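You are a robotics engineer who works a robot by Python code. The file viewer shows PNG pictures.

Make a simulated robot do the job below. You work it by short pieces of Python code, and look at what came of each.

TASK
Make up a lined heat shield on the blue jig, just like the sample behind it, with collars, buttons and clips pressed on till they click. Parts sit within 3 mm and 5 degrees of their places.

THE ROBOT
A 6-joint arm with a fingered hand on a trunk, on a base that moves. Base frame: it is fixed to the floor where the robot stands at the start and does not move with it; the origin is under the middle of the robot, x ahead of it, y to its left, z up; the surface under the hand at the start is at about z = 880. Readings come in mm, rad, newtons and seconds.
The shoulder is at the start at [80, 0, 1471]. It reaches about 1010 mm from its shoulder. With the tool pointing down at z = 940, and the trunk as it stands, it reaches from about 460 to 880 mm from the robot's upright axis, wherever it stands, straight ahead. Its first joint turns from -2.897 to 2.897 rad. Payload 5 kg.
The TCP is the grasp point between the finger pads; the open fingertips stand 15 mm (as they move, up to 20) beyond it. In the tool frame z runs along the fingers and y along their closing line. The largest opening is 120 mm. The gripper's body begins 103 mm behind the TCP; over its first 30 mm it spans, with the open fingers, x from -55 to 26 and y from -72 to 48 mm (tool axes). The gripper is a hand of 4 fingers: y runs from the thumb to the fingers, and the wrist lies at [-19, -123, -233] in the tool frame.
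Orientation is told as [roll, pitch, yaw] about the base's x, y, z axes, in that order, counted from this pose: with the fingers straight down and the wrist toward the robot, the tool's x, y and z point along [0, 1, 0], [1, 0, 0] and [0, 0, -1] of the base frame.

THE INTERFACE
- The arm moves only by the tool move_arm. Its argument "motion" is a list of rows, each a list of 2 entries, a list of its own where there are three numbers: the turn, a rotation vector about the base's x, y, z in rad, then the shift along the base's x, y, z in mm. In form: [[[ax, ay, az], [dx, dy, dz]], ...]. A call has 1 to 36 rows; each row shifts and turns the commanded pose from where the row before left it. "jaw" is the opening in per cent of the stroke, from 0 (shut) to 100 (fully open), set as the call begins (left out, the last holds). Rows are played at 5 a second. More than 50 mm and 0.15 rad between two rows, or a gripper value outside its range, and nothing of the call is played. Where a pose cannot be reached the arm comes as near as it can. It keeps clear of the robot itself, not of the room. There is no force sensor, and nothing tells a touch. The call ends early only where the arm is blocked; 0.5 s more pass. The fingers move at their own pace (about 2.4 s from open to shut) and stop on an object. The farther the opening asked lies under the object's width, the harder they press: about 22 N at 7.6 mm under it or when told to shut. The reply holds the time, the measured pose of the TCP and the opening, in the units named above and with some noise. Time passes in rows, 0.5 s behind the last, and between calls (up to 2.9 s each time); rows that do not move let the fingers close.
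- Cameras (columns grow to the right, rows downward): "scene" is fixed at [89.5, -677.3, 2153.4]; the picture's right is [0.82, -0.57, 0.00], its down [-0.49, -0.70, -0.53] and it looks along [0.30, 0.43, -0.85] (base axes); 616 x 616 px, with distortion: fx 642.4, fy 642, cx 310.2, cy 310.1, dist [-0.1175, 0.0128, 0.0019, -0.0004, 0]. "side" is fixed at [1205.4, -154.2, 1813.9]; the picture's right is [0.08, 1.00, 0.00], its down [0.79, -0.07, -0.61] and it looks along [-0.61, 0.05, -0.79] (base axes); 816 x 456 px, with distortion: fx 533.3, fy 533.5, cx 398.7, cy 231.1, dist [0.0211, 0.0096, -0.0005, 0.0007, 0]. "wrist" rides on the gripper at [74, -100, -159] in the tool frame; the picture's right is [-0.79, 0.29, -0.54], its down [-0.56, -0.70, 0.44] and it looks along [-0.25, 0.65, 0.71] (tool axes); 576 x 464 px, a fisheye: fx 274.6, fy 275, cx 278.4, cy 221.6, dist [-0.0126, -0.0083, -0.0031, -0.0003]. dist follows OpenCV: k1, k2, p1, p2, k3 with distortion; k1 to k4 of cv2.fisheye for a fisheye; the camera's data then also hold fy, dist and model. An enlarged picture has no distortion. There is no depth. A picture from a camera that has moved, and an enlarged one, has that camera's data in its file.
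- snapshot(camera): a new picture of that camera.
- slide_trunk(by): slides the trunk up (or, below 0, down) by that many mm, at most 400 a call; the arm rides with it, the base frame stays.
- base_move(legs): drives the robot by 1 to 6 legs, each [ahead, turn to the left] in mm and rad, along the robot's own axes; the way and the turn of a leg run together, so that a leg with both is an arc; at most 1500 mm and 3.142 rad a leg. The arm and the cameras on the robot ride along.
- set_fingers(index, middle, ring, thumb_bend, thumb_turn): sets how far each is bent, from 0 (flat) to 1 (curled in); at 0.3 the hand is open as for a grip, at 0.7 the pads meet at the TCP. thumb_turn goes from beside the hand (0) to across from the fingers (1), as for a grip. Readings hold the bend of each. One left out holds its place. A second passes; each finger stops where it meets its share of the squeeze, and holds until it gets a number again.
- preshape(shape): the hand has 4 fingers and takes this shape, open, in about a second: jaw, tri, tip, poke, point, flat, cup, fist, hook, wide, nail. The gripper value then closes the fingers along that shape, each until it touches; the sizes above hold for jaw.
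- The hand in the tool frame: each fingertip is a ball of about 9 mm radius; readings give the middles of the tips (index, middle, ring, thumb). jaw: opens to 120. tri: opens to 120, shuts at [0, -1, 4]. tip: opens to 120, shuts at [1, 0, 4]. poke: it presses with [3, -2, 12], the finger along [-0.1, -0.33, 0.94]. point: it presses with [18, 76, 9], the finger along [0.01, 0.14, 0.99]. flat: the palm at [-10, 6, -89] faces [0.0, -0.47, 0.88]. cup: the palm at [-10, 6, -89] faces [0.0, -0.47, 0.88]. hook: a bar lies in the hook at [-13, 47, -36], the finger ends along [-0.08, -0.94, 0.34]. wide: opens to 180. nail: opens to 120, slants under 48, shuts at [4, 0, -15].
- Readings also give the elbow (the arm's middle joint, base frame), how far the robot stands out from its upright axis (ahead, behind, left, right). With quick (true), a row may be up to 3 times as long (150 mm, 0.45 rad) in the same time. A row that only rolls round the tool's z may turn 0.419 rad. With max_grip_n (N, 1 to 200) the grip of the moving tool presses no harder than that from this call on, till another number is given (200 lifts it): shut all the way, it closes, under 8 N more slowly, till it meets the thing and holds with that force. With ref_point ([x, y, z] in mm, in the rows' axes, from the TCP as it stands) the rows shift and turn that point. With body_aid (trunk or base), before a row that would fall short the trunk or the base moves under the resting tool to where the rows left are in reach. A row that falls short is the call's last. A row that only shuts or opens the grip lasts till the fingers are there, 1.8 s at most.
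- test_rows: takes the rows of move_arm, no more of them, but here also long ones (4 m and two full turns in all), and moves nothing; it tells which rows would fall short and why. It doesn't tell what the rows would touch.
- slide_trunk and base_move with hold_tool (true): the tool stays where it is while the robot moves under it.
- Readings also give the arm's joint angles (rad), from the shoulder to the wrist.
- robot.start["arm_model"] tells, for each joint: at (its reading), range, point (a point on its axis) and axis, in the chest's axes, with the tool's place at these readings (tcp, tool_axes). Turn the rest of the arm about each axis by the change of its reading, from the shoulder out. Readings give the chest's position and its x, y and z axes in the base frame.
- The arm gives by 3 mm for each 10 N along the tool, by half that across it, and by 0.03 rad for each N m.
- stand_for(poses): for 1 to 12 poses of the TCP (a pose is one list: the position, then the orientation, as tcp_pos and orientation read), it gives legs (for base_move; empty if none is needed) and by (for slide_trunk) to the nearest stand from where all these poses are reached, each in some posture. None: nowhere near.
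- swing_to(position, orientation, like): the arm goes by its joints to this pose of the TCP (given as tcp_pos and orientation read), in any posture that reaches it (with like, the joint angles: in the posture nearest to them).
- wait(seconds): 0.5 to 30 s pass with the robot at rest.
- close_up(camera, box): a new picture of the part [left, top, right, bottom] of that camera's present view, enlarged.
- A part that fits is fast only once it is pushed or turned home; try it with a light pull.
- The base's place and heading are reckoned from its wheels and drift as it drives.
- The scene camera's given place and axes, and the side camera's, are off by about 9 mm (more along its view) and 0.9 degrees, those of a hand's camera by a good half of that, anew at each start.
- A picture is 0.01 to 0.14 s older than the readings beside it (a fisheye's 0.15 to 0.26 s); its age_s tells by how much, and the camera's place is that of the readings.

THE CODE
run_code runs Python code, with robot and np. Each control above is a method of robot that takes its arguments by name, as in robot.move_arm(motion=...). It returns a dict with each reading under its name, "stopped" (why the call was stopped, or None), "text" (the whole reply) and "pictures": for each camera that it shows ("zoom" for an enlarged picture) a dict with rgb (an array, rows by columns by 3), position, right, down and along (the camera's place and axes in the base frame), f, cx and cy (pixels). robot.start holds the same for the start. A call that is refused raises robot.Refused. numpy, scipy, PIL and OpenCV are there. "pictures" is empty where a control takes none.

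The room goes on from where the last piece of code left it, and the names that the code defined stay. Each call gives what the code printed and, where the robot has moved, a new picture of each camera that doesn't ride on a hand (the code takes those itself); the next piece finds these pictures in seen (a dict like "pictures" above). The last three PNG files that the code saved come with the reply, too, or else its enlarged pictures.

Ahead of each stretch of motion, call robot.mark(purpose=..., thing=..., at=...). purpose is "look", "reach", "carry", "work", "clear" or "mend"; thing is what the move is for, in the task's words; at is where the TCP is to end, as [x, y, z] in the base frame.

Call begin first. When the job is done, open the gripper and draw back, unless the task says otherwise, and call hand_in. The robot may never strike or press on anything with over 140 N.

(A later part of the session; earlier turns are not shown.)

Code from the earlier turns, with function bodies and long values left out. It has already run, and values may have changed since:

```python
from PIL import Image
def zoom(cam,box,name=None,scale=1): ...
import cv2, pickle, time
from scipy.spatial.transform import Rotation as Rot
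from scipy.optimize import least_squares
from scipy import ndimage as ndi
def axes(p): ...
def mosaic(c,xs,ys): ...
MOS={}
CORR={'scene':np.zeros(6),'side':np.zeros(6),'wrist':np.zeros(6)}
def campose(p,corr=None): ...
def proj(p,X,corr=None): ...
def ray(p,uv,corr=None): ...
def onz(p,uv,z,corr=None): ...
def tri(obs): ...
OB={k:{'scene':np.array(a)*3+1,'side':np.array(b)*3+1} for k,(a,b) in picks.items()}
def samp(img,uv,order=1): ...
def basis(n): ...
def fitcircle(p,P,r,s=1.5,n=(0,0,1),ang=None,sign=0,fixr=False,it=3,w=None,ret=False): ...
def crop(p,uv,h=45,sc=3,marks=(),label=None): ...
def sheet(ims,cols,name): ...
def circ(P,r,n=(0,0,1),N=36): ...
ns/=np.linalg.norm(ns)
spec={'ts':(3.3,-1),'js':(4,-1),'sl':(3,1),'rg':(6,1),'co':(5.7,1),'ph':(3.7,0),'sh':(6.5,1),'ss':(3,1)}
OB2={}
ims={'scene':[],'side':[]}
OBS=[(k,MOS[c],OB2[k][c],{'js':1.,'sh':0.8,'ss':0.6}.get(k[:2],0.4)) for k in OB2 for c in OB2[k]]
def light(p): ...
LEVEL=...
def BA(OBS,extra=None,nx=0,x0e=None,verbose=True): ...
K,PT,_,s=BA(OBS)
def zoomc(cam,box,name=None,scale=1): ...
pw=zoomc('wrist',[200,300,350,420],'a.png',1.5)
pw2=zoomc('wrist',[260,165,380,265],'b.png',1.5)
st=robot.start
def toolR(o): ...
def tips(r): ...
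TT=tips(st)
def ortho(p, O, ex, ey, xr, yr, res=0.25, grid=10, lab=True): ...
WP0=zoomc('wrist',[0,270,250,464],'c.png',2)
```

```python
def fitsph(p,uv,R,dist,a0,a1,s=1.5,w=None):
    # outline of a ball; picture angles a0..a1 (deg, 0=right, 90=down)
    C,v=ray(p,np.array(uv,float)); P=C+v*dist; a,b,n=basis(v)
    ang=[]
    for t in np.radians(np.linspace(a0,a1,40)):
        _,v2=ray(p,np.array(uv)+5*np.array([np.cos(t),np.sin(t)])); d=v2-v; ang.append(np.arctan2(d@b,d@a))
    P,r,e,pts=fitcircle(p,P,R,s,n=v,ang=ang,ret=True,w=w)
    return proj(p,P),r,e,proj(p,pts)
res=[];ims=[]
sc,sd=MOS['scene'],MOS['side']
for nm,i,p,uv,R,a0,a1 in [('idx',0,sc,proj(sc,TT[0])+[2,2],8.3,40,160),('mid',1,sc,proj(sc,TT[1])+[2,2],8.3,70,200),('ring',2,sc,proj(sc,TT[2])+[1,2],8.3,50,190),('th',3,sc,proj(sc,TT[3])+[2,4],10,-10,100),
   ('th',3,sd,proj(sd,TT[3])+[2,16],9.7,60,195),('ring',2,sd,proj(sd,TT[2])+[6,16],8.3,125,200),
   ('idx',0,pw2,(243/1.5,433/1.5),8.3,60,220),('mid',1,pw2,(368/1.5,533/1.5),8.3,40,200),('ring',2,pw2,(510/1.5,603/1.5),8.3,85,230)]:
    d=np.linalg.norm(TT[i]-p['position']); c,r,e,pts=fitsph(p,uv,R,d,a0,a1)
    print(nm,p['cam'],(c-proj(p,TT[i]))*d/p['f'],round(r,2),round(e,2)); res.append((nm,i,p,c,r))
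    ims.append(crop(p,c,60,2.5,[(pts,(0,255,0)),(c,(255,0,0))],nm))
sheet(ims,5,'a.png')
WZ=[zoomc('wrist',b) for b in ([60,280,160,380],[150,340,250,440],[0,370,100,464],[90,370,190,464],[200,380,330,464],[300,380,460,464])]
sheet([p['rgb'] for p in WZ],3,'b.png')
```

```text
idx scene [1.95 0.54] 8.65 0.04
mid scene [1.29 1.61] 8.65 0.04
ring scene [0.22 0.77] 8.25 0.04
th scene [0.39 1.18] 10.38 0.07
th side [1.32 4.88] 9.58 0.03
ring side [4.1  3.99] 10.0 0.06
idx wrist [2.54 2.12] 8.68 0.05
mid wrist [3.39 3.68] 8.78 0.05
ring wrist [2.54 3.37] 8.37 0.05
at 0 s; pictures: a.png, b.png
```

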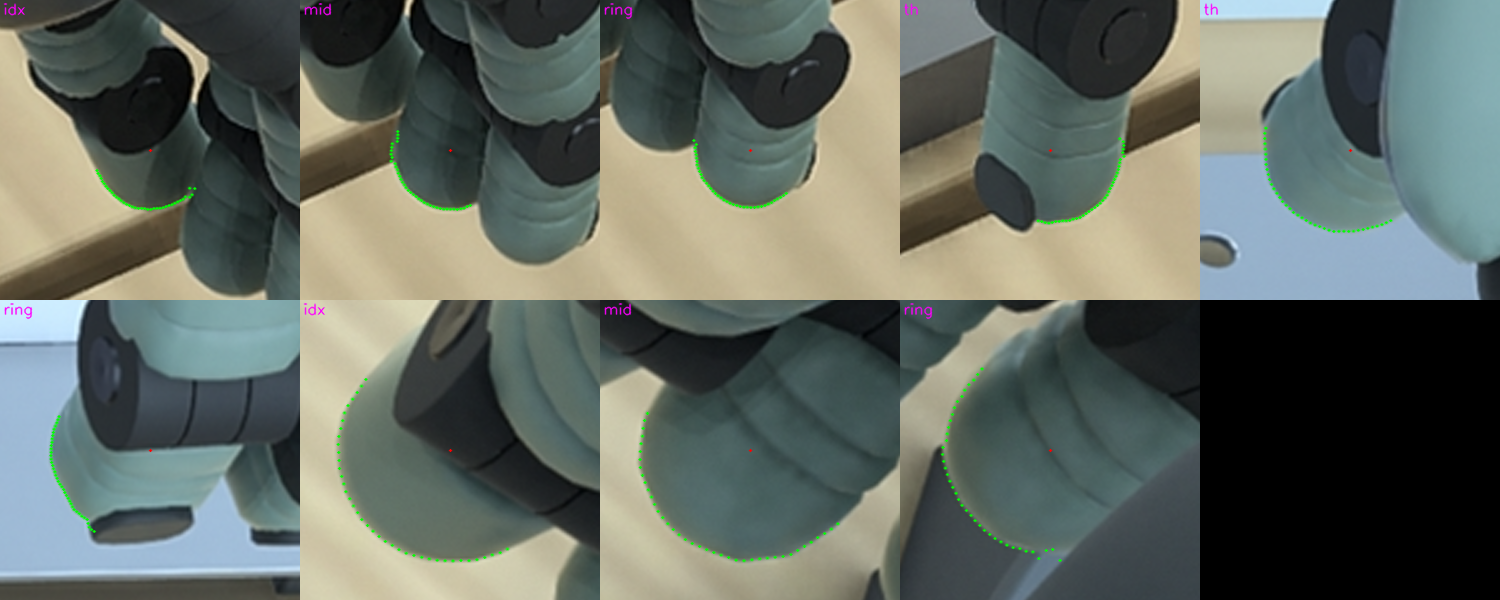

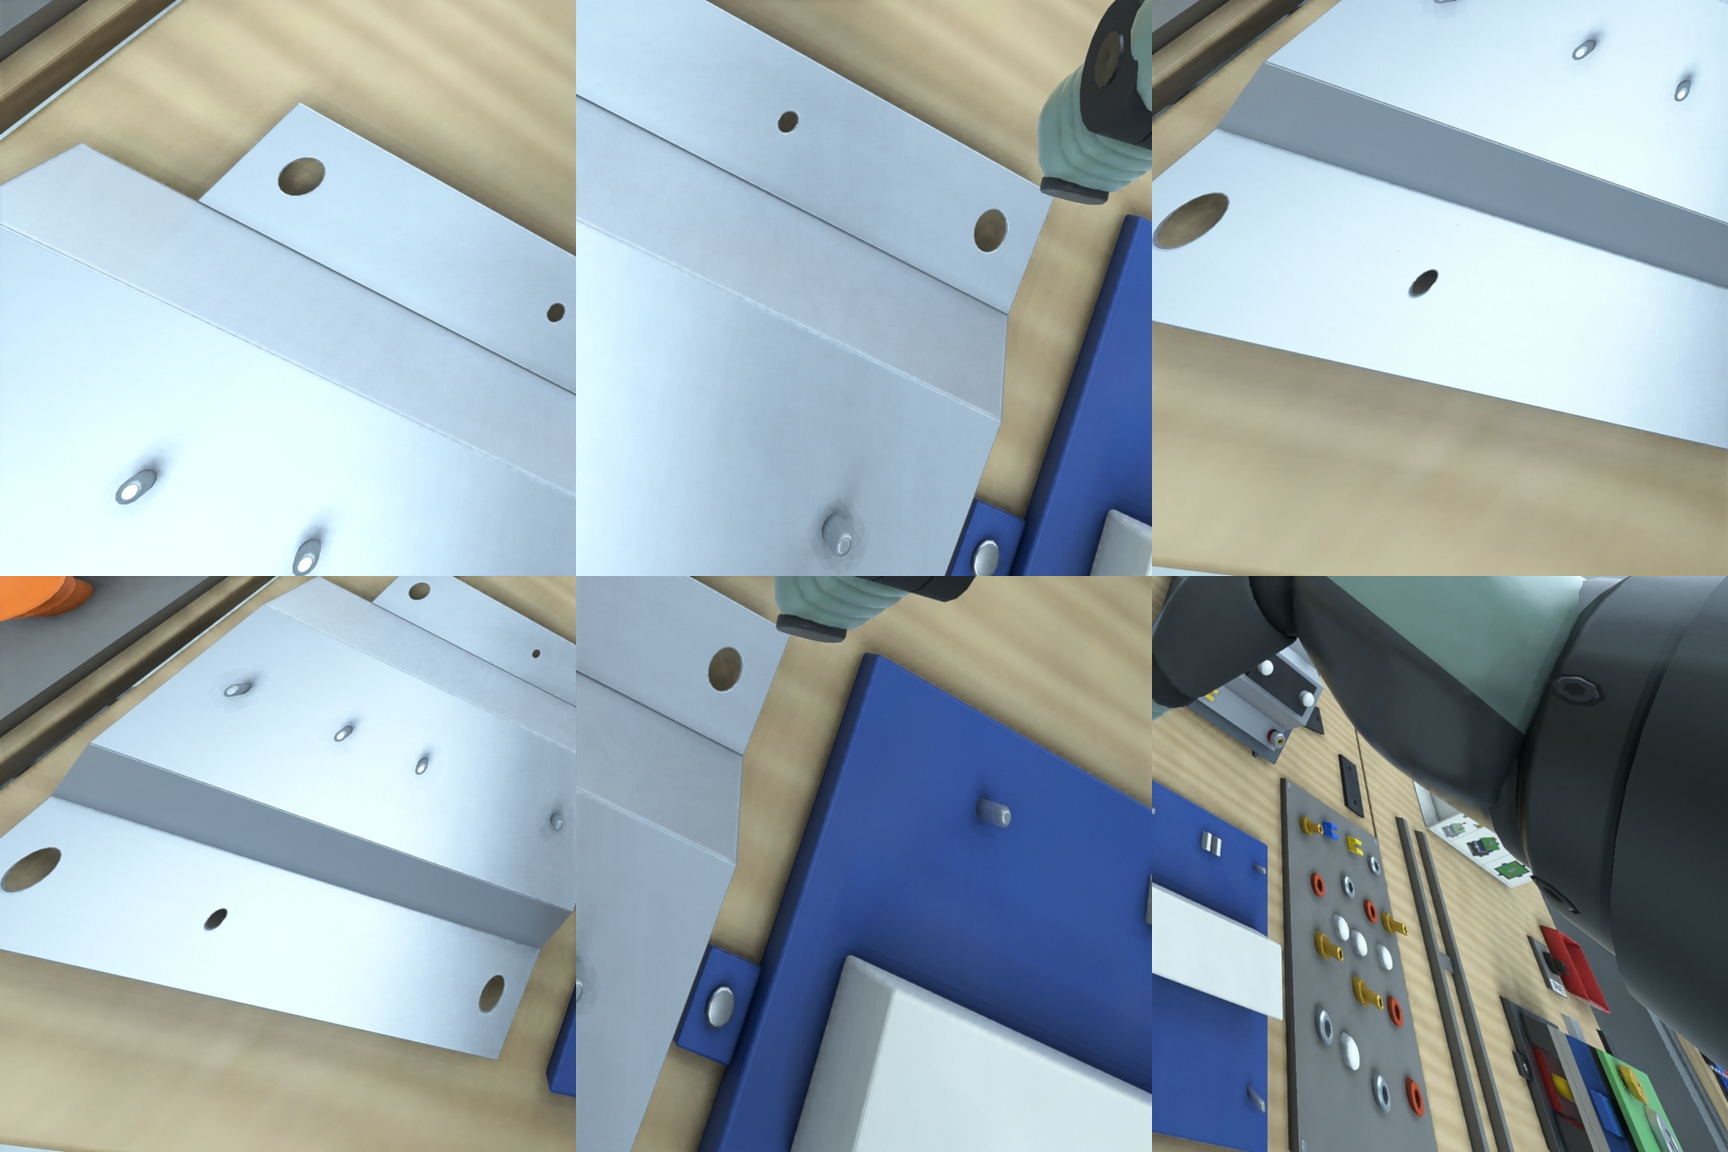

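```python
def addc(name,p,uv,z,r,sign=1,sig=0.7,s=1.5,L=None):
    P,r,e=fitcircle(p,onz(p,np.array(uv,float),z),r,s,sign=sign); print(name,p['cam'],round(r,2),round(e,2),P)
    (OBS if L is None else L).append((name,light(p) if False else p,proj(p,P),sig))
addc('sh3',WZ[0],(302,176),897.5,6.6); addc('sh2',WZ[0],(556,312),897.5,3.3); addc('sh0',WZ[1],(991-576,230),897.5,6.6)
addc('sh4',WZ[3],(31,869-576),897.5,6.6,sig=1); addc('sh5',WZ[3],(216,919-576),897.5,3.3); addc('sh1',WZ[3],(491,993-576),897.5,6.6)
addc('js0',WZ[4],(720-576,1007-576),883.3,4.4,-1,1.5)
addc('sh3',sc,proj(sc,[596.5,396.5,897.5]),897.5,6.6); addc('sh5',sd,proj(sd,[434.3,366,897.5]),897.5,3.3)
addc('co0',WZ[5],(1326-1152,1027-576),896.8,6.3,1,1.5,2.5); addc('co2',WZ[5],(1382-1152,1092-576),896.8,6.3,1,1.5,2.5); addc('co1',WZ[5],(1349-1152,886-576),896.8,6.3,1,1.5,2.5)
OBS=[o for o in OBS if o[0]!='sh4']
LEVEL[-1]=['sh0','sh1','sh2','sh3','sh5']
DIST=[('ss0','ss3',240),('ss1','ss2',200),('ss2','ss3',160),('ts0','ts1',304),('ts2','ts3',304),('ts1','ts2',264),('ph0','ph1',100),('sh0','sh3',200)]
TIPOBS=[(TT[i],p,c,0.5) for nm,i,p,c,r in res if not(nm=='ring' and p['cam']=='side')]
def extra(K,X,e):
    out=[(np.linalg.norm(X[a]-X[b])-d)/0.15 for a,b,d in DIST]
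    for T,p,c,sg in TIPOBS: out+=list((proj(p,T,K[p['cam']])-c)*np.linalg.norm(T-p['position'])/p['f']/sg)
    return np.array(out)
K,PT,_,s=BA(OBS,extra); CORR.update(K)
print(extra(K,PT,0))
for n in PT: print(n,PT[n],[np.round(proj(o[1],PT[n])-o[2],1) for o in OBS if o[0]==n])
```

```text
sh3 wrist 6.9 0.04 [591.42 393.4  897.5 ]
sh2 wrist 3.38 0.03 [584.88 281.53 897.5 ]
sh0 wrist 6.82 0.04 [579.65 190.09 897.5 ]
sh4 wrist 6.97 0.04 [430.6  443.64 897.5 ]
sh5 wrist 3.52 0.03 [425.95 362.16 897.5 ]
sh1 wrist 6.82 0.06 [416.82 199.57 897.5 ]
js0 wrist 4.56 0.05 [495.43 141.07 883.3 ]
sh3 scene 6.71 0.04 [596.69 396.22 897.5 ]
sh5 side 3.39 0.05 [434.23 365.61 897.5 ]
co0 wrist 6.11 0.16 [ 446.03 -274.01  896.8 ]
co2 wrist 7.4 0.32 [ 409.94 -379.74  896.8 ]
co1 wrist 5.87 0.38 [ 582.02 -375.78  896.8 ]
cost 18.94383531381211 n 207
scene [-0.43  1.03 -4.53] [2.08 3.02 6.29]
side [ 7.48 -3.89  5.63] [  1.04  -6.19 -12.91]
wrist [-0.07 -2.42  3.85] [-2.91 -2.85  3.35]
[ 0.05 -0.05  0.03 -0.01  0.11 -0.21 -0.14 -0.01 -1.68  1.16 -0.47 -0.98  1.54  0.71  1.43 -0.55  0.54 -0.46  0.03  1.46 -1.33 -1.19  0.86 -0.05]
co0 [ 452.44 -264.71  901.3 ] [array([0.1, 0.1]), array([ 0.1, -0.1]), array([-0.2, -0.6])]
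co1 [ 586.81 -365.52  901.3 ] [array([-0.,  0.]), array([-0.,  0.]), array([-0.3, -0.4])]
co2 [ 415.25 -370.93  901.31] [array([-0.,  0.]), array([-0. ,  0.2]), array([0.6, 1.9])]
co3 [ 629.88 -462.67  901.29] [array([ 0. , -0.1]), array([-0. , -0.1])]
js0 [500.37 145.96 887.94] [array([-0.,  0.]), array([-0.2,  0.1]), array([-0.4, -0.1])]
js1 [ 482.63 -177.64  887.92] [array([ 0.3, -0. ]), array([ 0.1, -0.3])]
ph0 [ 824.64 -262.62  888.21] [array([0.1, 0. ]), array([ 0.1, -0.1])]
ph1 [ 837.37 -361.78  888.21] [array([0.1, 0. ]), array([ 0., -0.])]
ph2 [ 716.22 -456.88  888.21] [array([-0., -0.]), array([-0.,  0.])]
ph3 [ 776.03 -461.78  888.23] [array([-0.1,  0. ]), array([-0. ,  0.1])]
rg0 [ 573.9  -282.71  899.26] [array([ 0.1, -0.1]), array([-0. , -0.2])]
rg1 [ 569.62 -423.01  899.29] [array([ 0., -0.]), array([ 0., -0.])]
rg2 [ 477.91 -440.8   899.31] [array([-0.,  0.]), array([0. , 0.1])]
rg3 [ 415.05 -450.46  899.32] [array([-0. ,  0.1]), array([0.1, 0.1])]
sh0 [583.16 194.24 901.97] [array([0.2, 0.3]), array([ 0.3, -0.6]), array([ 0.2, -0.2])]
sh1 [423.19 203.25 901.98] [array([-0.4, -0. ]), array([-0.1,  0.1]), array([ 0.2, -0.1])]
sh2 [588.05 284.26 901.99] [array([-0.2,  0. ]), array([-0.2,  0.3]), array([-0.1, -0.1])]
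sh3 [594.21 393.93 901.98] [array([-0. ,  0.1]), array([ 0.1, -0.1])]
sh5 [432.06 363.04 901.98] [array([-0. ,  0.1]), array([-0. ,  0.1])]
sl0 [ 637.81 -265.47  921.07] [array([0.1, 0.2]), array([ 0.2, -0. ])]
sl1 [ 516.61 -277.25  921.07] [array([0.1, 0.2]), array([0.2, 0. ])]
sl2 [ 486.94 -356.76  921.  ] [array([-0. , -0.4]), array([-0.3, -0.2])]
sl3 [ 564.51 -470.5   921.08] [array([-0.1,  0.1]), array([0.1, 0.1])]
ss0 [734.77  90.75 937.82] [array([-0.1, -0.1]), array([-0.1,  0. ])]
ss1 [ 868.07   43.33 1022.63] [array([-0.2, -0.1]), array([-0.1,  0.1])]
ss2 [ 857.04 -156.36 1022.81] [array([0., 0.]), array([ 0., -0.])]
ss3 [ 721.57 -148.9   938.  ] [array([-0.1, -0.1]), array([-0.1,  0.1])]
ts0 [ 378.07 -218.02  892.9 ] [array([-0. ,  0.1]), array([0. , 0.1])]
ts1 [ 681.6  -234.83  892.89] [array([-0.2, -0.1]), array([-0.1,  0.1])]
ts2 [ 667.05 -498.39  892.88] [array([-0.1, -0. ]), array([-0.1, -0. ])]
ts3 [ 363.5  -481.6   892.88] [array([-0. , -0.1]), array([-0.1,  0. ])]
at 0 s; pictures: none, as the robot has not moved
```

```python
def near_arc(p,P,half=70,far=False,N=40):
    C=campose(p)[1]; a=np.arctan2(C[1]-P[1],C[0]-P[0])+(np.pi if far else 0)
    return a+np.radians(np.linspace(-half,half,N))
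def cyl(P,prof,p):
    return [(proj(p,circ([P[0],P[1],z],r,N=40)),(0,255,0)) for r,z in prof]
ZT=892.2
def elev(p,P,hw=16,z0=885,z1=925,res=0.08):
    C=campose(p)[1]; d=C[:2]-P[:2]; d/=np.linalg.norm(d); ex=np.array([-d[1],d[0],0])
    return ortho(p,[P[0],P[1],0],ex,[0,0,-1],(-hw,hw),(-z1,-z0),res,grid=5)
sheet([elev(sd,PT['sl0'],z0=872,z1=932,res=0.1),elev(sd,PT['rg0'],z0=872,z1=932,res=0.1),elev(sd,PT['co1'],z0=872,z1=932,res=0.1),elev(sd,np.array([563.,-141,0]),z0=872,z1=932,res=0.1)],4,'a.png')
# jig pins: tops
PIN={}
ims=[]
for k,g in {'pNR':(404,-130),'pNL':(418,110),'pFR':(564,-139),'pFL':(575.5,61)}.items():
    for p in (sc,sd):
        ims.append(crop(p,proj(p,[g[0],g[1],900]),35,5,[],k))
sheet(ims,4,'b.png')
```

```text
at 0 s; pictures: a.png, b.png
```

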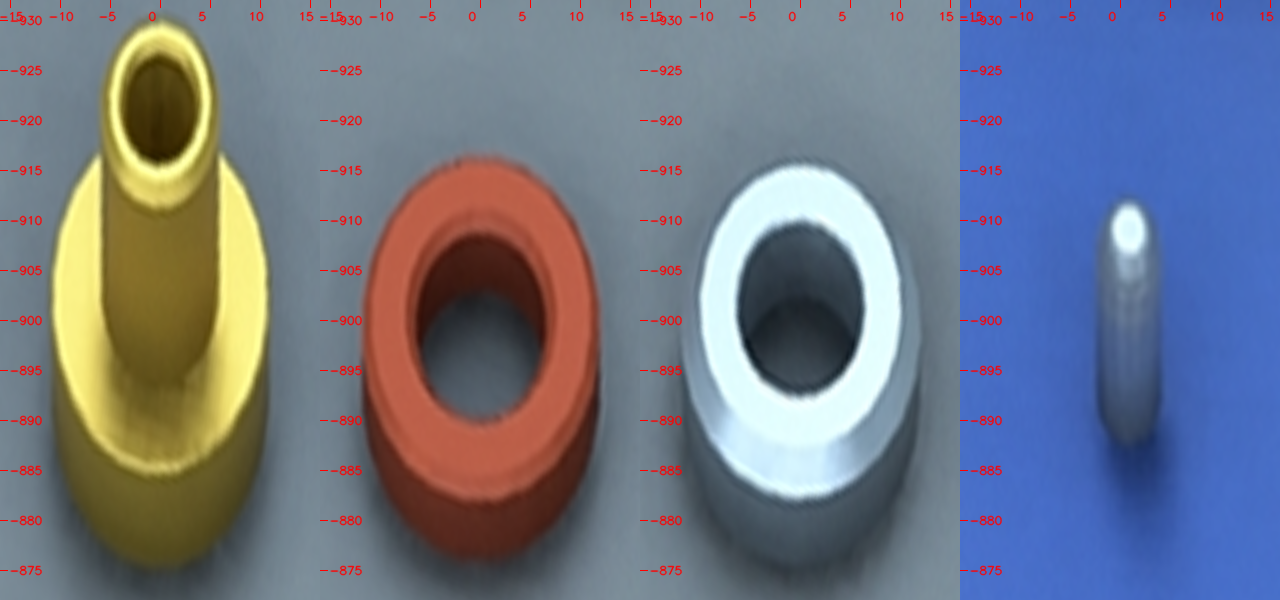

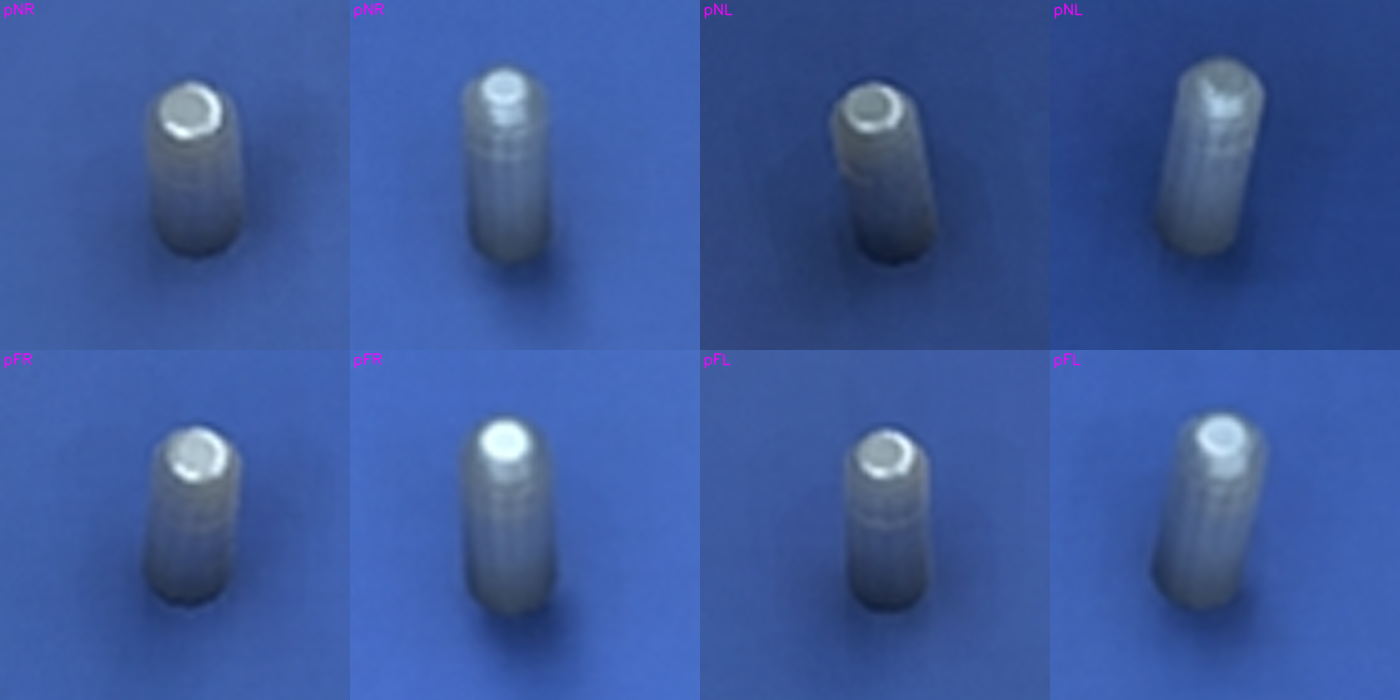

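```python
G={'pNR':(404,-130),'pNL':(418,110),'pFR':(564,-139),'pFL':(575.5,61)}
pk={'pNR':((190,105),(155,86)),'pNL':((171,104),(178,78)),'pFR':((198,103),(155,90)),'pFL':((184,102),(171,86))}
for k,g in G.items():
    o=[(p,proj(p,[g[0],g[1],900])-35+np.array(u)/5) for p,u in zip((sc,sd),pk[k])]
    PIN[k],e=tri(o);print(k,PIN[k],e)
def rigid2(A,B):
    A=np.array(A,float);B=np.array(B,float);a=A.mean(0);b=B.mean(0);H=(A-a).T@(B-b);th=np.arctan2(H[0,1]-H[1,0],H[0,0]+H[1,1])
    R=np.array([[np.cos(th),-np.sin(th)],[np.sin(th),np.cos(th)]]);t=b-R@a;return t,th,B-(A@R.T+t)
HOLE={'pNR':(-80,-120),'pNL':(-80,120),'pFR':(80,-120),'pFL':(80,80)}
JT,JTH,e=rigid2([HOLE[k] for k in HOLE],[PIN[k][:2] for k in HOLE]);print(JT,np.degrees(JTH),e, (PT['js0']+PT['js1'])/2,np.degrees(np.arctan2(*(PT['js0']-PT['js1'])[:2])))
ST,STH,e=rigid2([(80,-120),(-80,-120),(80,-30),(80,80),(-80,40)],[PT[k][:2] for k in ('sh0','sh1','sh2','sh3','sh5')]);print(ST,np.degrees(STH),e)
def R2(th): return np.array([[np.cos(th),-np.sin(th)],[np.sin(th),np.cos(th)]])
def J(x,y,z): return np.r_[JT+R2(JTH)@[x,y],z]
# arm model
AM=st['arm_model'];CH=np.array(st['chest position'])
def fk(q,dz=0):
    R=np.eye(3);t=np.zeros(3);pts=[]
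    for i in range(7):
        p=np.array(AM['point'][i]);a=np.array(AM['axis'][i]);pts.append(R@p+t+CH+[0,0,dz])
        if np.linalg.norm(a)<0.5: continue
        Ri=Rot.from_rotvec(a/np.linalg.norm(a)*(q[i]-AM['at'][i])).as_matrix(); t=t+R@(p-Ri@p); R=R@Ri
    return R@np.array(AM['tcp'])+t+CH+[0,0,dz],R@np.array(AM['tool_axes']).T,np.array(pts)
def ik(P,o,q0=None,dz=0):
    Rt=toolR(o);q0=np.array(AM['at'] if q0 is None else q0);I=[0,1,3,4,5,6]
    def f(x):
        q=q0.copy();q[I]=x;p,R,_=fk(q,dz);return np.r_[(p-P)/200,Rot.from_matrix(R@Rt.T).as_rotvec()]
    s=least_squares(f,q0[I]);q=q0.copy();q[I]=s.x;return q,s.cost
print(AM['range'])
for nm,P in [('sl0',PT['sl0']),('sl3',PT['sl3']),('rg3',PT['rg3']),('pNR',PIN['pNR']),('pNL',PIN['pNL']),('pFL',PIN['pFL']),('pad',PT['ph1']),('pad2',PT['ph3']),('shield',[505,315,940])]:
    for yaw in (-90,-60,-30,0,45,90):
        q=None
        for y in np.linspace(0,yaw,4): q,c=ik(np.array(P),[0,0,np.radians(y)],q)
        print(nm,yaw,q,round(c,5),fk(q)[2][3])
```

```text
pNR [ 405.05 -131.23  911.66] [0.06579066970987679, 0.06579066970974341]
pNL [418.15 108.61 911.45] [0.09367611345902098, 0.09367611345897962]
pFR [ 564.65 -140.13  911.51] [0.023624462747234204, 0.023624462747226866]
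pFL [575.63  59.45 911.35] [0.10361443312389988, 0.10361443312374309]
[491.43 -15.84] -3.1752053660417605 [[ 0.15 -0.  ]
 [-0.04  0.2 ]
 [-0.   -0.04]
 [-0.11 -0.16]] [491.5  -15.84 887.93] 3.138020773279266
[509.83 318.59] -3.1937308832970546 [[ 0.14 -0.08]
 [-0.08  0.01]
 [ 0.02  0.08]
 [ 0.05 -0.07]
 [-0.13  0.06]]
[[-2.86234, 2.86234], [-1.15192, 2.16421], [0.0, 0.0], [0.03491, 2.56563], [-2.86234, 2.86234], [-2.00713, 2.00713], [-3.00197, 3.00197]]
sl0 -90 [ 0.26  0.46  0.    1.31 -0.62 -1.58  1.24] 0.0 [ 288.89  -55.57 1123.12]
sl0 -60 [ 0.34  0.34  0.    1.51 -0.41 -1.35  0.7 ] 0.0 [ 240.93  -56.96 1098.52]
sl0 -30 [ 0.46  0.3   0.    1.56 -0.04 -1.22  0.06] 0.0 [ 220.44  -70.64 1092.55]
sl0 0 [ 0.58  0.37  0.    1.47  0.35 -1.29 -0.58] 0.0 [ 231.62  -99.8  1103.63]
sl0 45 [ 0.65  0.61  0.    1.06  0.64 -1.57 -1.4 ] 0.0 [ 291.49 -160.23 1159.05]
sl0 90 [ 0.59  1.05  0.    0.21  0.52 -1.61 -2.23] 0.00083 [ 388.36 -207.65 1300.59]
sl3 -90 [ 0.64  0.53  0.    1.2  -0.52 -1.34  0.95] 0.0 [ 271.06 -143.26 1138.2 ]
sl3 -60 [ 0.74  0.45  0.    1.33 -0.2  -1.17  0.32] 0.0 [ 235.39 -143.55 1120.09]
sl3 -30 [ 0.86  0.48  0.    1.28  0.22 -1.15 -0.36] 0.0 [ 224.92 -168.22 1126.61]
sl3 0 [ 0.93  0.62  0.    1.05  0.53 -1.29 -0.99] 0.0 [ 238.13 -214.97 1160.18]
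sl3 45 [ 0.94  1.05  0.    0.21  0.64 -1.37 -1.89] 0.00202 [ 297.91 -301.79 1301.07]
sl3 90 [ 0.86  1.09  0.    0.21  0.4  -1.58 -2.48] 0.03657 [ 324.74 -288.02 1314.46]
rg3 -90 [ 0.8   0.2   0.    1.65 -0.44 -1.37  0.75] 0.0 [ 160.82  -84.62 1078.09]
rg3 -60 [ 0.94  0.15  0.    1.7  -0.07 -1.22  0.11] 0.0 [ 138.31  -81.31 1073.37]
rg3 -30 [ 1.07  0.21  0.    1.63  0.33 -1.28 -0.55] 0.0 [ 137.9  -108.54 1079.87]
rg3 0 [ 1.15  0.35  0.    1.43  0.58 -1.49 -1.11] 0.0 [ 151.52 -159.68 1100.24]
rg3 45 [ 1.13  0.62  0.    0.97  0.62 -1.79 -1.83] 0.0 [ 195.24 -243.52 1162.25]
rg3 90 [ 1.02  1.01  0.    0.21  0.33 -1.77 -2.61] 4e-05 [ 271.92 -311.06 1286.8 ]
pNR -90 [ 0.03 -0.16  0.    2.09 -0.67 -1.84  1.33] 0.0 [  53.79    0.43 1061.67]
pNR -60 [ 0.14 -0.3   0.    2.21 -0.5  -1.48  0.85] 0.0 [  -3.92   11.27 1069.58]
pNR -30 [ 0.39 -0.36  0.    2.25 -0.08 -1.25  0.13] 0.0 [ -20.94   41.04 1075.49]
pNR 0 [ 0.64 -0.29  0.    2.2   0.37 -1.38 -0.61] 0.0 [  14.12   48.06 1069.  ]
pNR 45 [ 0.74 -0.07  0.    2.    0.67 -1.83 -1.31] 0.0 [  87.4    -7.71 1061.03]
pNR 90 [ 0.63  0.14  0.    1.76  0.65 -2.21 -1.89] 0.0 [ 155.24  -56.11 1071.91]
pNL -90 [-0.63  0.06  0.    1.86 -0.66 -2.22  1.87] 0.0 [ 129.25   36.05 1065.59]
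pNL -60 [-0.67 -0.09  0.    2.03 -0.69 -1.94  1.46] 0.0 [  79.37   -0.14 1060.88]
pNL -30 [-0.6  -0.25  0.    2.16 -0.57 -1.6   1.02] 0.0 [  27.8   -35.69 1065.67]
pNL 0 [-0.39 -0.34  0.    2.24 -0.24 -1.29  0.39] 0.0 [ -14.04  -38.85 1073.52]
pNL 45 [-0.03 -0.26  0.    2.17  0.43 -1.43 -0.71] 0.0 [  12.04   -2.3  1066.44]
pNL 90 [ 0.04 -0.03  0.    1.96  0.68 -1.88 -1.38] 0.0 [ 105.91   -1.28 1061.76]
pFL -90 [-0.37  0.34  0.    1.48 -0.66 -1.99  1.71] 0.0 [ 239.52   61.15 1098.67]
pFL -60 [-0.36  0.18  0.    1.7  -0.64 -1.72  1.25] 0.0 [ 183.27   38.69 1076.27]
pFL -30 [-0.27  0.06  0.    1.86 -0.45 -1.44  0.74] 0.0 [ 138.36   15.98 1065.51]
pFL 0 [-0.11  0.01  0.    1.91 -0.07 -1.28  0.11] 0.0 [ 122.24    4.4  1063.18]
pFL 45 [ 0.1   0.13  0.    1.77  0.49 -1.47 -0.82] 0.0 [ 169.82   -9.01 1071.14]
pFL 90 [ 0.12  0.36  0.    1.44  0.67 -1.83 -1.52] 0.0 [ 258.05  -22.16 1102.72]
pad -90 [ 0.34  1.01  0.    0.21 -0.71 -0.86  1.57] 0.06377 [ 423.87 -122.26 1286.67]
pad -60 [ 0.39  1.    0.    0.21 -0.6  -0.63  1.04] 0.02556 [ 415.72 -136.66 1281.74]
pad -30 [ 0.46  1.    0.    0.21 -0.11 -0.46  0.15] 0.01707 [ 404.64 -159.97 1280.58]
pad 0 [ 0.52  1.    0.    0.21  0.49 -0.54 -0.83] 0.03343 [ 394.5  -181.47 1282.8 ]
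pad 45 [ 0.56  1.03  0.    0.21  0.7  -0.84 -1.67] 0.11946 [ 391.15 -197.   1293.16]
pad 90 [ 0.54  1.07  0.    0.21  0.54 -1.11 -2.27] 0.25938 [ 401.47 -192.98 1307.86]
pad2 -90 [ 0.49  1.01  0.    0.21 -0.7  -0.81  1.45] 0.04569 [ 401.41 -171.07 1284.79]
pad2 -60 [ 0.54  1.    0.    0.21 -0.51 -0.58  0.84] 0.0178 [ 390.02 -187.24 1280.98]
pad2 -30 [ 0.62  1.    0.    0.21  0.08 -0.46 -0.14] 0.01596 [ 375.03 -209.92 1280.72]
pad2 0 [ 0.68  1.    0.    0.21  0.58 -0.59 -1.03] 0.03882 [ 363.37 -228.09 1283.88]
pad2 45 [ 0.7   1.04  0.    0.21  0.69 -0.9  -1.78] 0.1354 [ 361.09 -239.78 1295.47]
pad2 90 [ 0.67  1.07  0.    0.21  0.49 -1.16 -2.37] 0.27374 [ 374.34 -233.94 1310.09]
shield -90 [-0.82  0.58  0.    1.17 -0.52 -2.18  2.18] 0.0 [ 253.39  187.6  1151.1 ]
shield -60 [-0.87  0.42  0.    1.44 -0.67 -2.01  1.67] 0.0 [ 209.38  154.1  1114.23]
shield -30 [-0.86  0.26  0.    1.67 -0.65 -1.75  1.2 ] 0.0 [ 172.85  108.59 1086.93]
shield 0 [-0.77  0.14  0.    1.84 -0.44 -1.5   0.7 ] 0.0 [ 148.13   67.05 1072.4 ]
shield 45 [-0.55  0.12  0.    1.87  0.15 -1.36 -0.22] 0.0 [ 153.08   44.7  1070.14]
shield 90 [-0.41  0.29  0.    1.64  0.59 -1.63 -1.04] 0.0 [ 219.64   60.41 1090.58]
at 0 s; pictures: none, as the robot has not moved
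```

```python
ey=PT['ss0']-PT['ss3'];ey/=np.linalg.norm(ey);ex=PT['ss2']-PT['ss3'];ex-=ey*(ex@ey);ex/=np.linalg.norm(ex);en=np.cross(ex,ey)
O=PT['ss3']+80*ex+120*ey  # at sleeve-top level
print(ex,ey,en,O)
ims=[ortho(sc,O+en*h,ey,ex,(-150,150),(-110,110),0.35) for h in (13.5,-5)]
sheet(ims,2,'a.png')
ims=[]
for a,b in (('ph1','ph0'),('ph3','ph2')):
    e2=PT[b]-PT[a];e2[2]=0;e2/=np.linalg.norm(e2);e1=np.array([e2[1],-e2[0],0]);print(e1,e2)
    for p in (sc,sd): ims.append(ortho(p,(PT[a]+PT[b])/2,e2,e1,(-75,75),(-40,40),0.2))
sheet(ims,2,'b.png')
```

```text
[ 0.85 -0.05  0.53] [ 0.06  1.   -0.  ] [-0.53  0.03  0.85] [795.91 -32.78 980.31]
[0.99 0.13 0.  ] [-0.13  0.99  0.  ]
[0.08 1.   0.  ] [-1.    0.08  0.  ]
at 0 s; pictures: a.png, b.png
```

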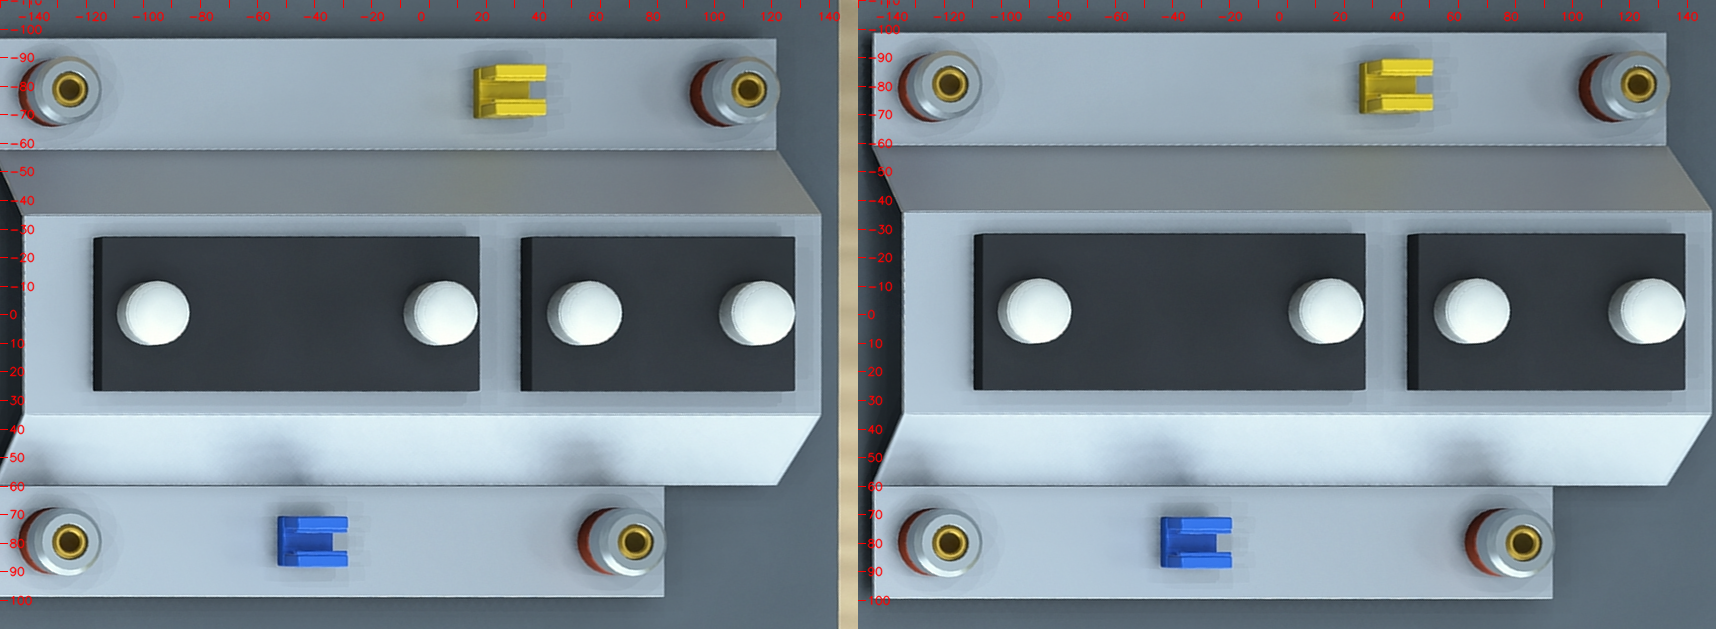

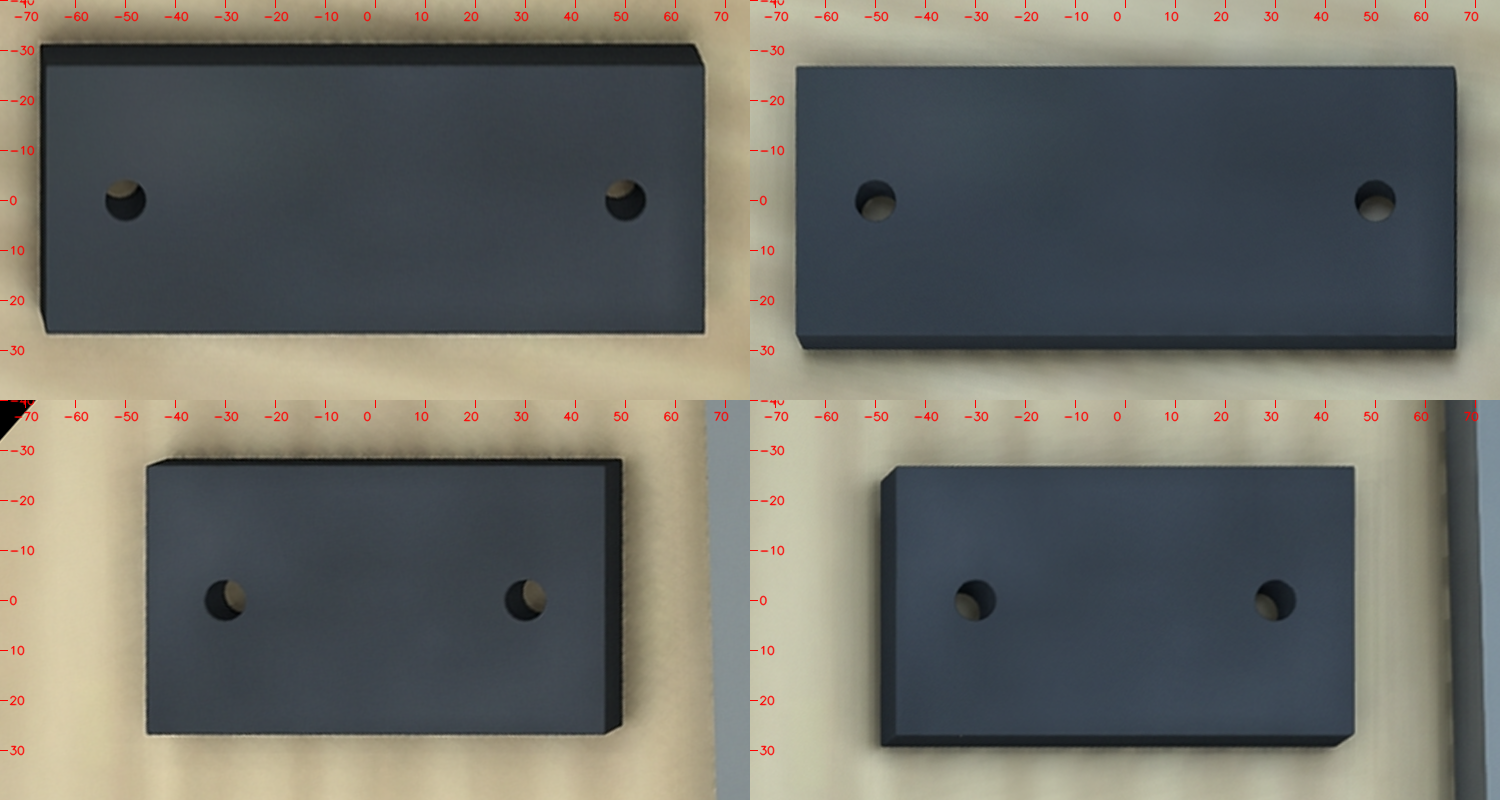

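```python
def SH(x,y,z): return np.r_[ST+R2(STH)@[x,y],z]
ims=[]
for y in (-95,5):
    for p in (sc,sd): ims.append(crop(p,proj(p,SH(0,y,937)),35,5,[(proj(p,circ(SH(0,y,927),3,N=16)),(0,255,0)),(proj(p,circ(SH(0,y,944),1.5,N=10)),(255,0,0))],str(y)))
for y in (-95,5,50,110):
    p=WP0; ims.append(crop(p,proj(p,SH(0,y,937)),22,8,[(proj(p,circ(SH(0,y,927),3,N=16)),(0,255,0)),(proj(p,circ(SH(0,y,944),1.5,N=10)),(255,0,0))],str(y)))
sheet(ims,4,'a.png')
bt={'bt0':((606,651),(215.5,166)),'bt1':((626,687),(175,162)),'bt2':((519.5,691),(233.5,93)),'bt3':((665,741),(112.5,162)),'clB':((686,596),(210,253)),'clY':((728,648),(139,254))}
ims=[]
for k,(a,b) in bt.items():
    X,e=tri([(sc,np.array(a)*3+1),(sd,np.array(b)*3+1)]);PT[k]=X;print(k,X,e)
sheet([elev(p,PT['bt0'],z0=868,z1=928,res=0.1) for p in (sc,sd)]+[crop(p,proj(p,PT['clB']),60,5) for p in (sc,sd)],4,'b.png')
```

```text
bt0 [ 539.06 -329.02  898.3 ] [0.1836199717711482, 0.1836199717709976]
bt1 [ 530.63 -371.93  898.66] [0.03385776316131082, 0.03385776316106329]
bt2 [ 439.75 -312.75  898.18] [0.3446907661114025, 0.34469076611151206]
bt3 [ 525.7  -438.36  898.79] [0.23758956030548492, 0.23758956030552933]
clB [ 647.12 -329.64  900.24] [0.1993340462371268, 0.19933404623717485]
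clY [ 643.11 -400.11  900.86] [0.2194340351026553, 0.2194340351027276]
at 0 s; pictures: a.png
```

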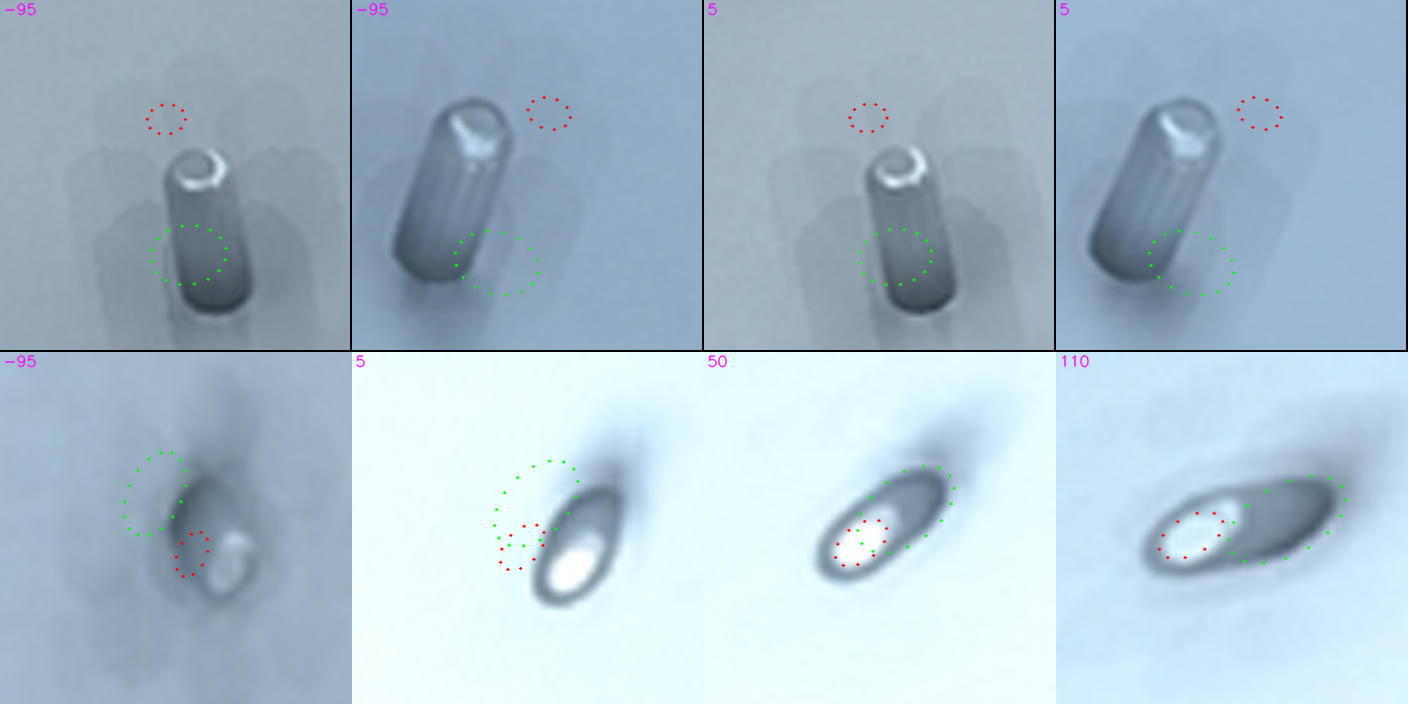

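```python
for y,u1,u2 in ((-95,(196,166),(478-352,120)),(5,(897-704,164),(1186-1056,119))):
    X,e=tri([(p,proj(p,SH(0,y,937))-35+np.array(u)/5) for p,u in ((sc,u1),(sd,u2))]);print(R2(-STH)@(X[:2]-ST),X[2],e)
_n=[0]
def show(ims,cols=None):
    if not isinstance(ims,list): ims=[ims]
    _n[0]+=1; sheet(ims,cols or len(ims),f'v{_n[0]:04d}.png')
show([elev(p,PT['bt0'],z0=868,z1=928,res=0.1) for p in (sc,sd)]+[ortho(p,[0,0,908],[0,1,0],[1,0,0],(-350,-310),(620,680),0.1,5) for p in (sc,sd)])
for dz in (0,-80,-140,-200):
  print('dz',dz)
  for nm,P,yaws in [('sl3',PT['sl3'],[-60]),('pNR',PIN['pNR'],[0,-60,-90]),('pNL',PIN['pNL'],[0,-60,-75]),('pFL',PIN['pFL'],[-60,-90]),('pad',[831,-312,895],[7]),('pad2',[746,-459,895],[-95]),('shield',[510,318,940],[0,-60]),('p2',J(0,80,945),[0])]:
    for yaw in yaws:
        q=None
        for y in np.linspace(0,yaw,4): q,c=ik(np.array(P),[0,0,np.radians(y)],q,dz)
        print(nm,yaw,q,round(c,5),fk(q,dz)[2][3])
```

```text
[ -0.05 -99.92] 943.3025837663118 [0.021139209905026973, 0.02113920990500828]
[-0.12 -0.09] 943.3257194934097 [0.0005751861236930934, 0.0005751861240126243]
dz 0
sl3 -60 [ 0.74  0.45  0.    1.33 -0.2  -1.17  0.32] 0.0 [ 235.39 -143.55 1120.09]
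pNR 0 [ 0.64 -0.29  0.    2.2   0.37 -1.38 -0.61] 0.0 [  14.12   48.06 1069.  ]
pNR -60 [ 0.14 -0.3   0.    2.21 -0.5  -1.48  0.85] 0.0 [  -3.92   11.27 1069.58]
pNR -90 [ 0.03 -0.16  0.    2.09 -0.67 -1.84  1.33] 0.0 [  53.79    0.43 1061.67]
pNL 0 [-0.39 -0.34  0.    2.24 -0.24 -1.29  0.39] 0.0 [ -14.04  -38.85 1073.52]
pNL -60 [-0.67 -0.09  0.    2.03 -0.69 -1.94  1.46] 0.0 [  79.37   -0.14 1060.88]
pNL -75 [-0.66 -0.02  0.    1.94 -0.69 -2.09  1.66] 0.0 [ 104.68   19.4  1062.15]
pFL -60 [-0.36  0.18  0.    1.7  -0.64 -1.72  1.25] 0.0 [ 183.27   38.69 1076.27]
pFL -90 [-0.37  0.34  0.    1.48 -0.66 -1.99  1.71] 0.0 [ 239.52   61.15 1098.67]
pad 7 [ 0.49  1.01  0.    0.21  0.54 -0.63 -0.93] 0.01495 [ 401.88 -171.16 1285.7 ]
pad2 -95 [ 0.49  1.01  0.    0.21 -0.7  -0.91  1.5 ] 0.0247 [ 402.46 -172.1  1287.61]
shield 0 [-0.77  0.16  0.    1.82 -0.43 -1.49  0.7 ] 0.0 [ 152.12   70.5  1073.71]
shield -60 [-0.87  0.44  0.    1.41 -0.67 -2.    1.67] 0.0 [ 213.17  157.48 1117.13]
p2 0 [-0.15 -0.15  0.    2.19 -0.09 -1.39  0.14] 0.0 [  54.88   -3.96 1061.62]
dz -80
sl3 -60 [ 0.74  0.49  0.    1.5  -0.19 -1.38  0.28] 0.0 [ 246.22 -153.49 1049.44]
pNR 0 [ 0.64 -0.22  0.    2.39  0.37 -1.63 -0.51] 0.0 [ 39.57  29.19 983.87]
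pNR -60 [ 0.14 -0.22  0.    2.4  -0.5  -1.72  0.72] 0.0 [ 27.4    6.94 984.24]
pNR -90 [ 0.03 -0.08  0.    2.26 -0.74 -2.03  1.15] 0.0 [ 85.31  -0.39 980.93]
pNL 0 [-0.39 -0.27  0.    2.43 -0.23 -1.56  0.32] 0.0 [ 14.61 -26.99 986.9 ]
pNL -60 [-0.67 -0.02  0.    2.2  -0.78 -2.13  1.27] 0.0 [103.43  18.85 982.05]
pNL -75 [-0.66  0.06  0.    2.11 -0.81 -2.27  1.46] 0.0 [127.74  37.2  985.51]
pFL -60 [-0.36  0.24  0.    1.87 -0.68 -1.9   1.11] 0.0 [ 205.22   46.91 1003.66]
pFL -90 [-0.37  0.39  0.    1.65 -0.74 -2.15  1.56] 0.0 [ 255.95   67.44 1027.33]
pad 7 [ 0.5   1.12  0.    0.21  0.49 -0.8  -0.86] 0.00151 [ 416.1  -182.98 1247.21]
pad2 -95 [ 0.48  1.12  0.    0.21 -0.66 -1.07  1.42] 0.00594 [ 419.77 -176.7  1248.  ]
shield 0 [-0.77  0.23  0.    1.97 -0.44 -1.7   0.6 ] 0.0 [ 174.08   91.81 1002.85]
shield -60 [-0.87  0.49  0.    1.57 -0.75 -2.15  1.52] 0.0 [ 225.31  171.77 1048.83]
p2 0 [-0.15 -0.05  0.    2.35 -0.09 -1.66  0.11] 0.0 [ 96.24   2.36 981.24]
dz -140
sl3 -60 [ 0.74  0.55  0.    1.59 -0.18 -1.52  0.26] 0.0 [ 260.13 -166.25 1002.79]
pNR 0 [ 0.64 -0.11  0.    2.51  0.38 -1.83 -0.43] 0.0 [ 74.24   3.48 920.93]
pNR -60 [ 0.14 -0.12  0.    2.51 -0.53 -1.91  0.6 ] 0.0 [ 70.32   1.   920.98]
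pNR -90 [ 0.03  0.02  0.    2.37 -0.82 -2.18  0.99] 0.0 [124.74  -1.43 923.43]
pNL 0 [-0.39 -0.16  0.    2.55 -0.24 -1.78  0.27] 0.0 [ 55.29 -10.15 921.7 ]
pNL -60 [-0.67  0.07  0.    2.3  -0.88 -2.26  1.1 ] 0.0 [132.74  41.97 926.61]
pNL -75 [-0.66  0.14  0.    2.21 -0.94 -2.39  1.27] 0.0 [155.11  58.34 932.29]
pFL -60 [-0.36  0.31  0.    1.96 -0.72 -2.03  0.99] 0.0 [230.86  56.5  954.32]
pFL -90 [-0.37  0.45  0.    1.74 -0.82 -2.26  1.42] 0.0 [276.21  75.2  979.51]
pad 7 [ 0.5   1.13  0.    0.38  0.43 -1.   -0.76] 0.0 [ 416.15 -184.68 1189.51]
pad2 -95 [ 0.47  1.2   0.    0.21 -0.64 -1.18  1.36] 0.00109 [ 429.82 -179.74 1219.91]
shield 0 [-0.77  0.32  0.    2.05 -0.45 -1.85  0.53] 0.0 [197.51 114.56 955.6 ]
shield -60 [-0.87  0.55  0.    1.65 -0.82 -2.26  1.39] 0.0 [ 239.13  188.04 1003.97]
p2 0 [-0.15  0.07  0.    2.45 -0.1  -1.87  0.09] 0.0 [144.01   9.65 926.17]
dz -200
sl3 -60 [ 0.74  0.62  0.    1.66 -0.18 -1.66  0.23] 0.0 [ 277.61 -182.29  962.03]
pNR 0 [ 0.64  0.04  0.    2.6   0.42 -2.06 -0.33] 0.0 [124.18 -33.55 864.73]
pNR -60 [ 0.14  0.04  0.    2.61 -0.59 -2.12  0.46] 0.0 [132.38  -7.58 864.42]
pNR -90 [ 0.03  0.15  0.    2.45 -0.96 -2.31  0.77] 0.0 [177.81  -2.81 872.96]
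pNL 0 [-0.39  0.    0.    2.65 -0.26 -2.03  0.2 ] 0.0 [115.79  14.89 862.8 ]
pNL -60 [-0.67  0.2   0.    2.38 -1.03 -2.38  0.87] 0.0 [171.31  72.41 878.08]
pNL -75 [-0.66  0.26  0.    2.29 -1.13 -2.48  1.02] 0.0 [190.36  85.55 885.76]
pFL -60 [-0.36  0.41  0.    2.03 -0.79 -2.14  0.87] 0.0 [262.97  68.52 911.04]
pFL -90 [-0.37  0.53  0.    1.81 -0.92 -2.36  1.27] 0.0 [301.72  84.97 937.49]
pad 7 [ 0.5   1.09  0.    0.63  0.39 -1.2  -0.67] 0.0 [ 411.45 -182.11 1115.65]
pad2 -95 [ 0.47  1.29  0.    0.21 -0.62 -1.28  1.31] 0.0 [ 437.15 -182.28 1192.59]
shield 0 [-0.77  0.43  0.    2.11 -0.48 -1.99  0.45] 0.0 [225.54 141.77 915.38]
shield -60 [-0.87  0.64  0.    1.7  -0.92 -2.35  1.25] 0.0 [255.77 207.64 965.17]
p2 0 [-0.15  0.22  0.    2.51 -0.1  -2.09  0.07] 0.0 [204.85  18.94 881.14]
at 0 s; pictures: v0001.png
```

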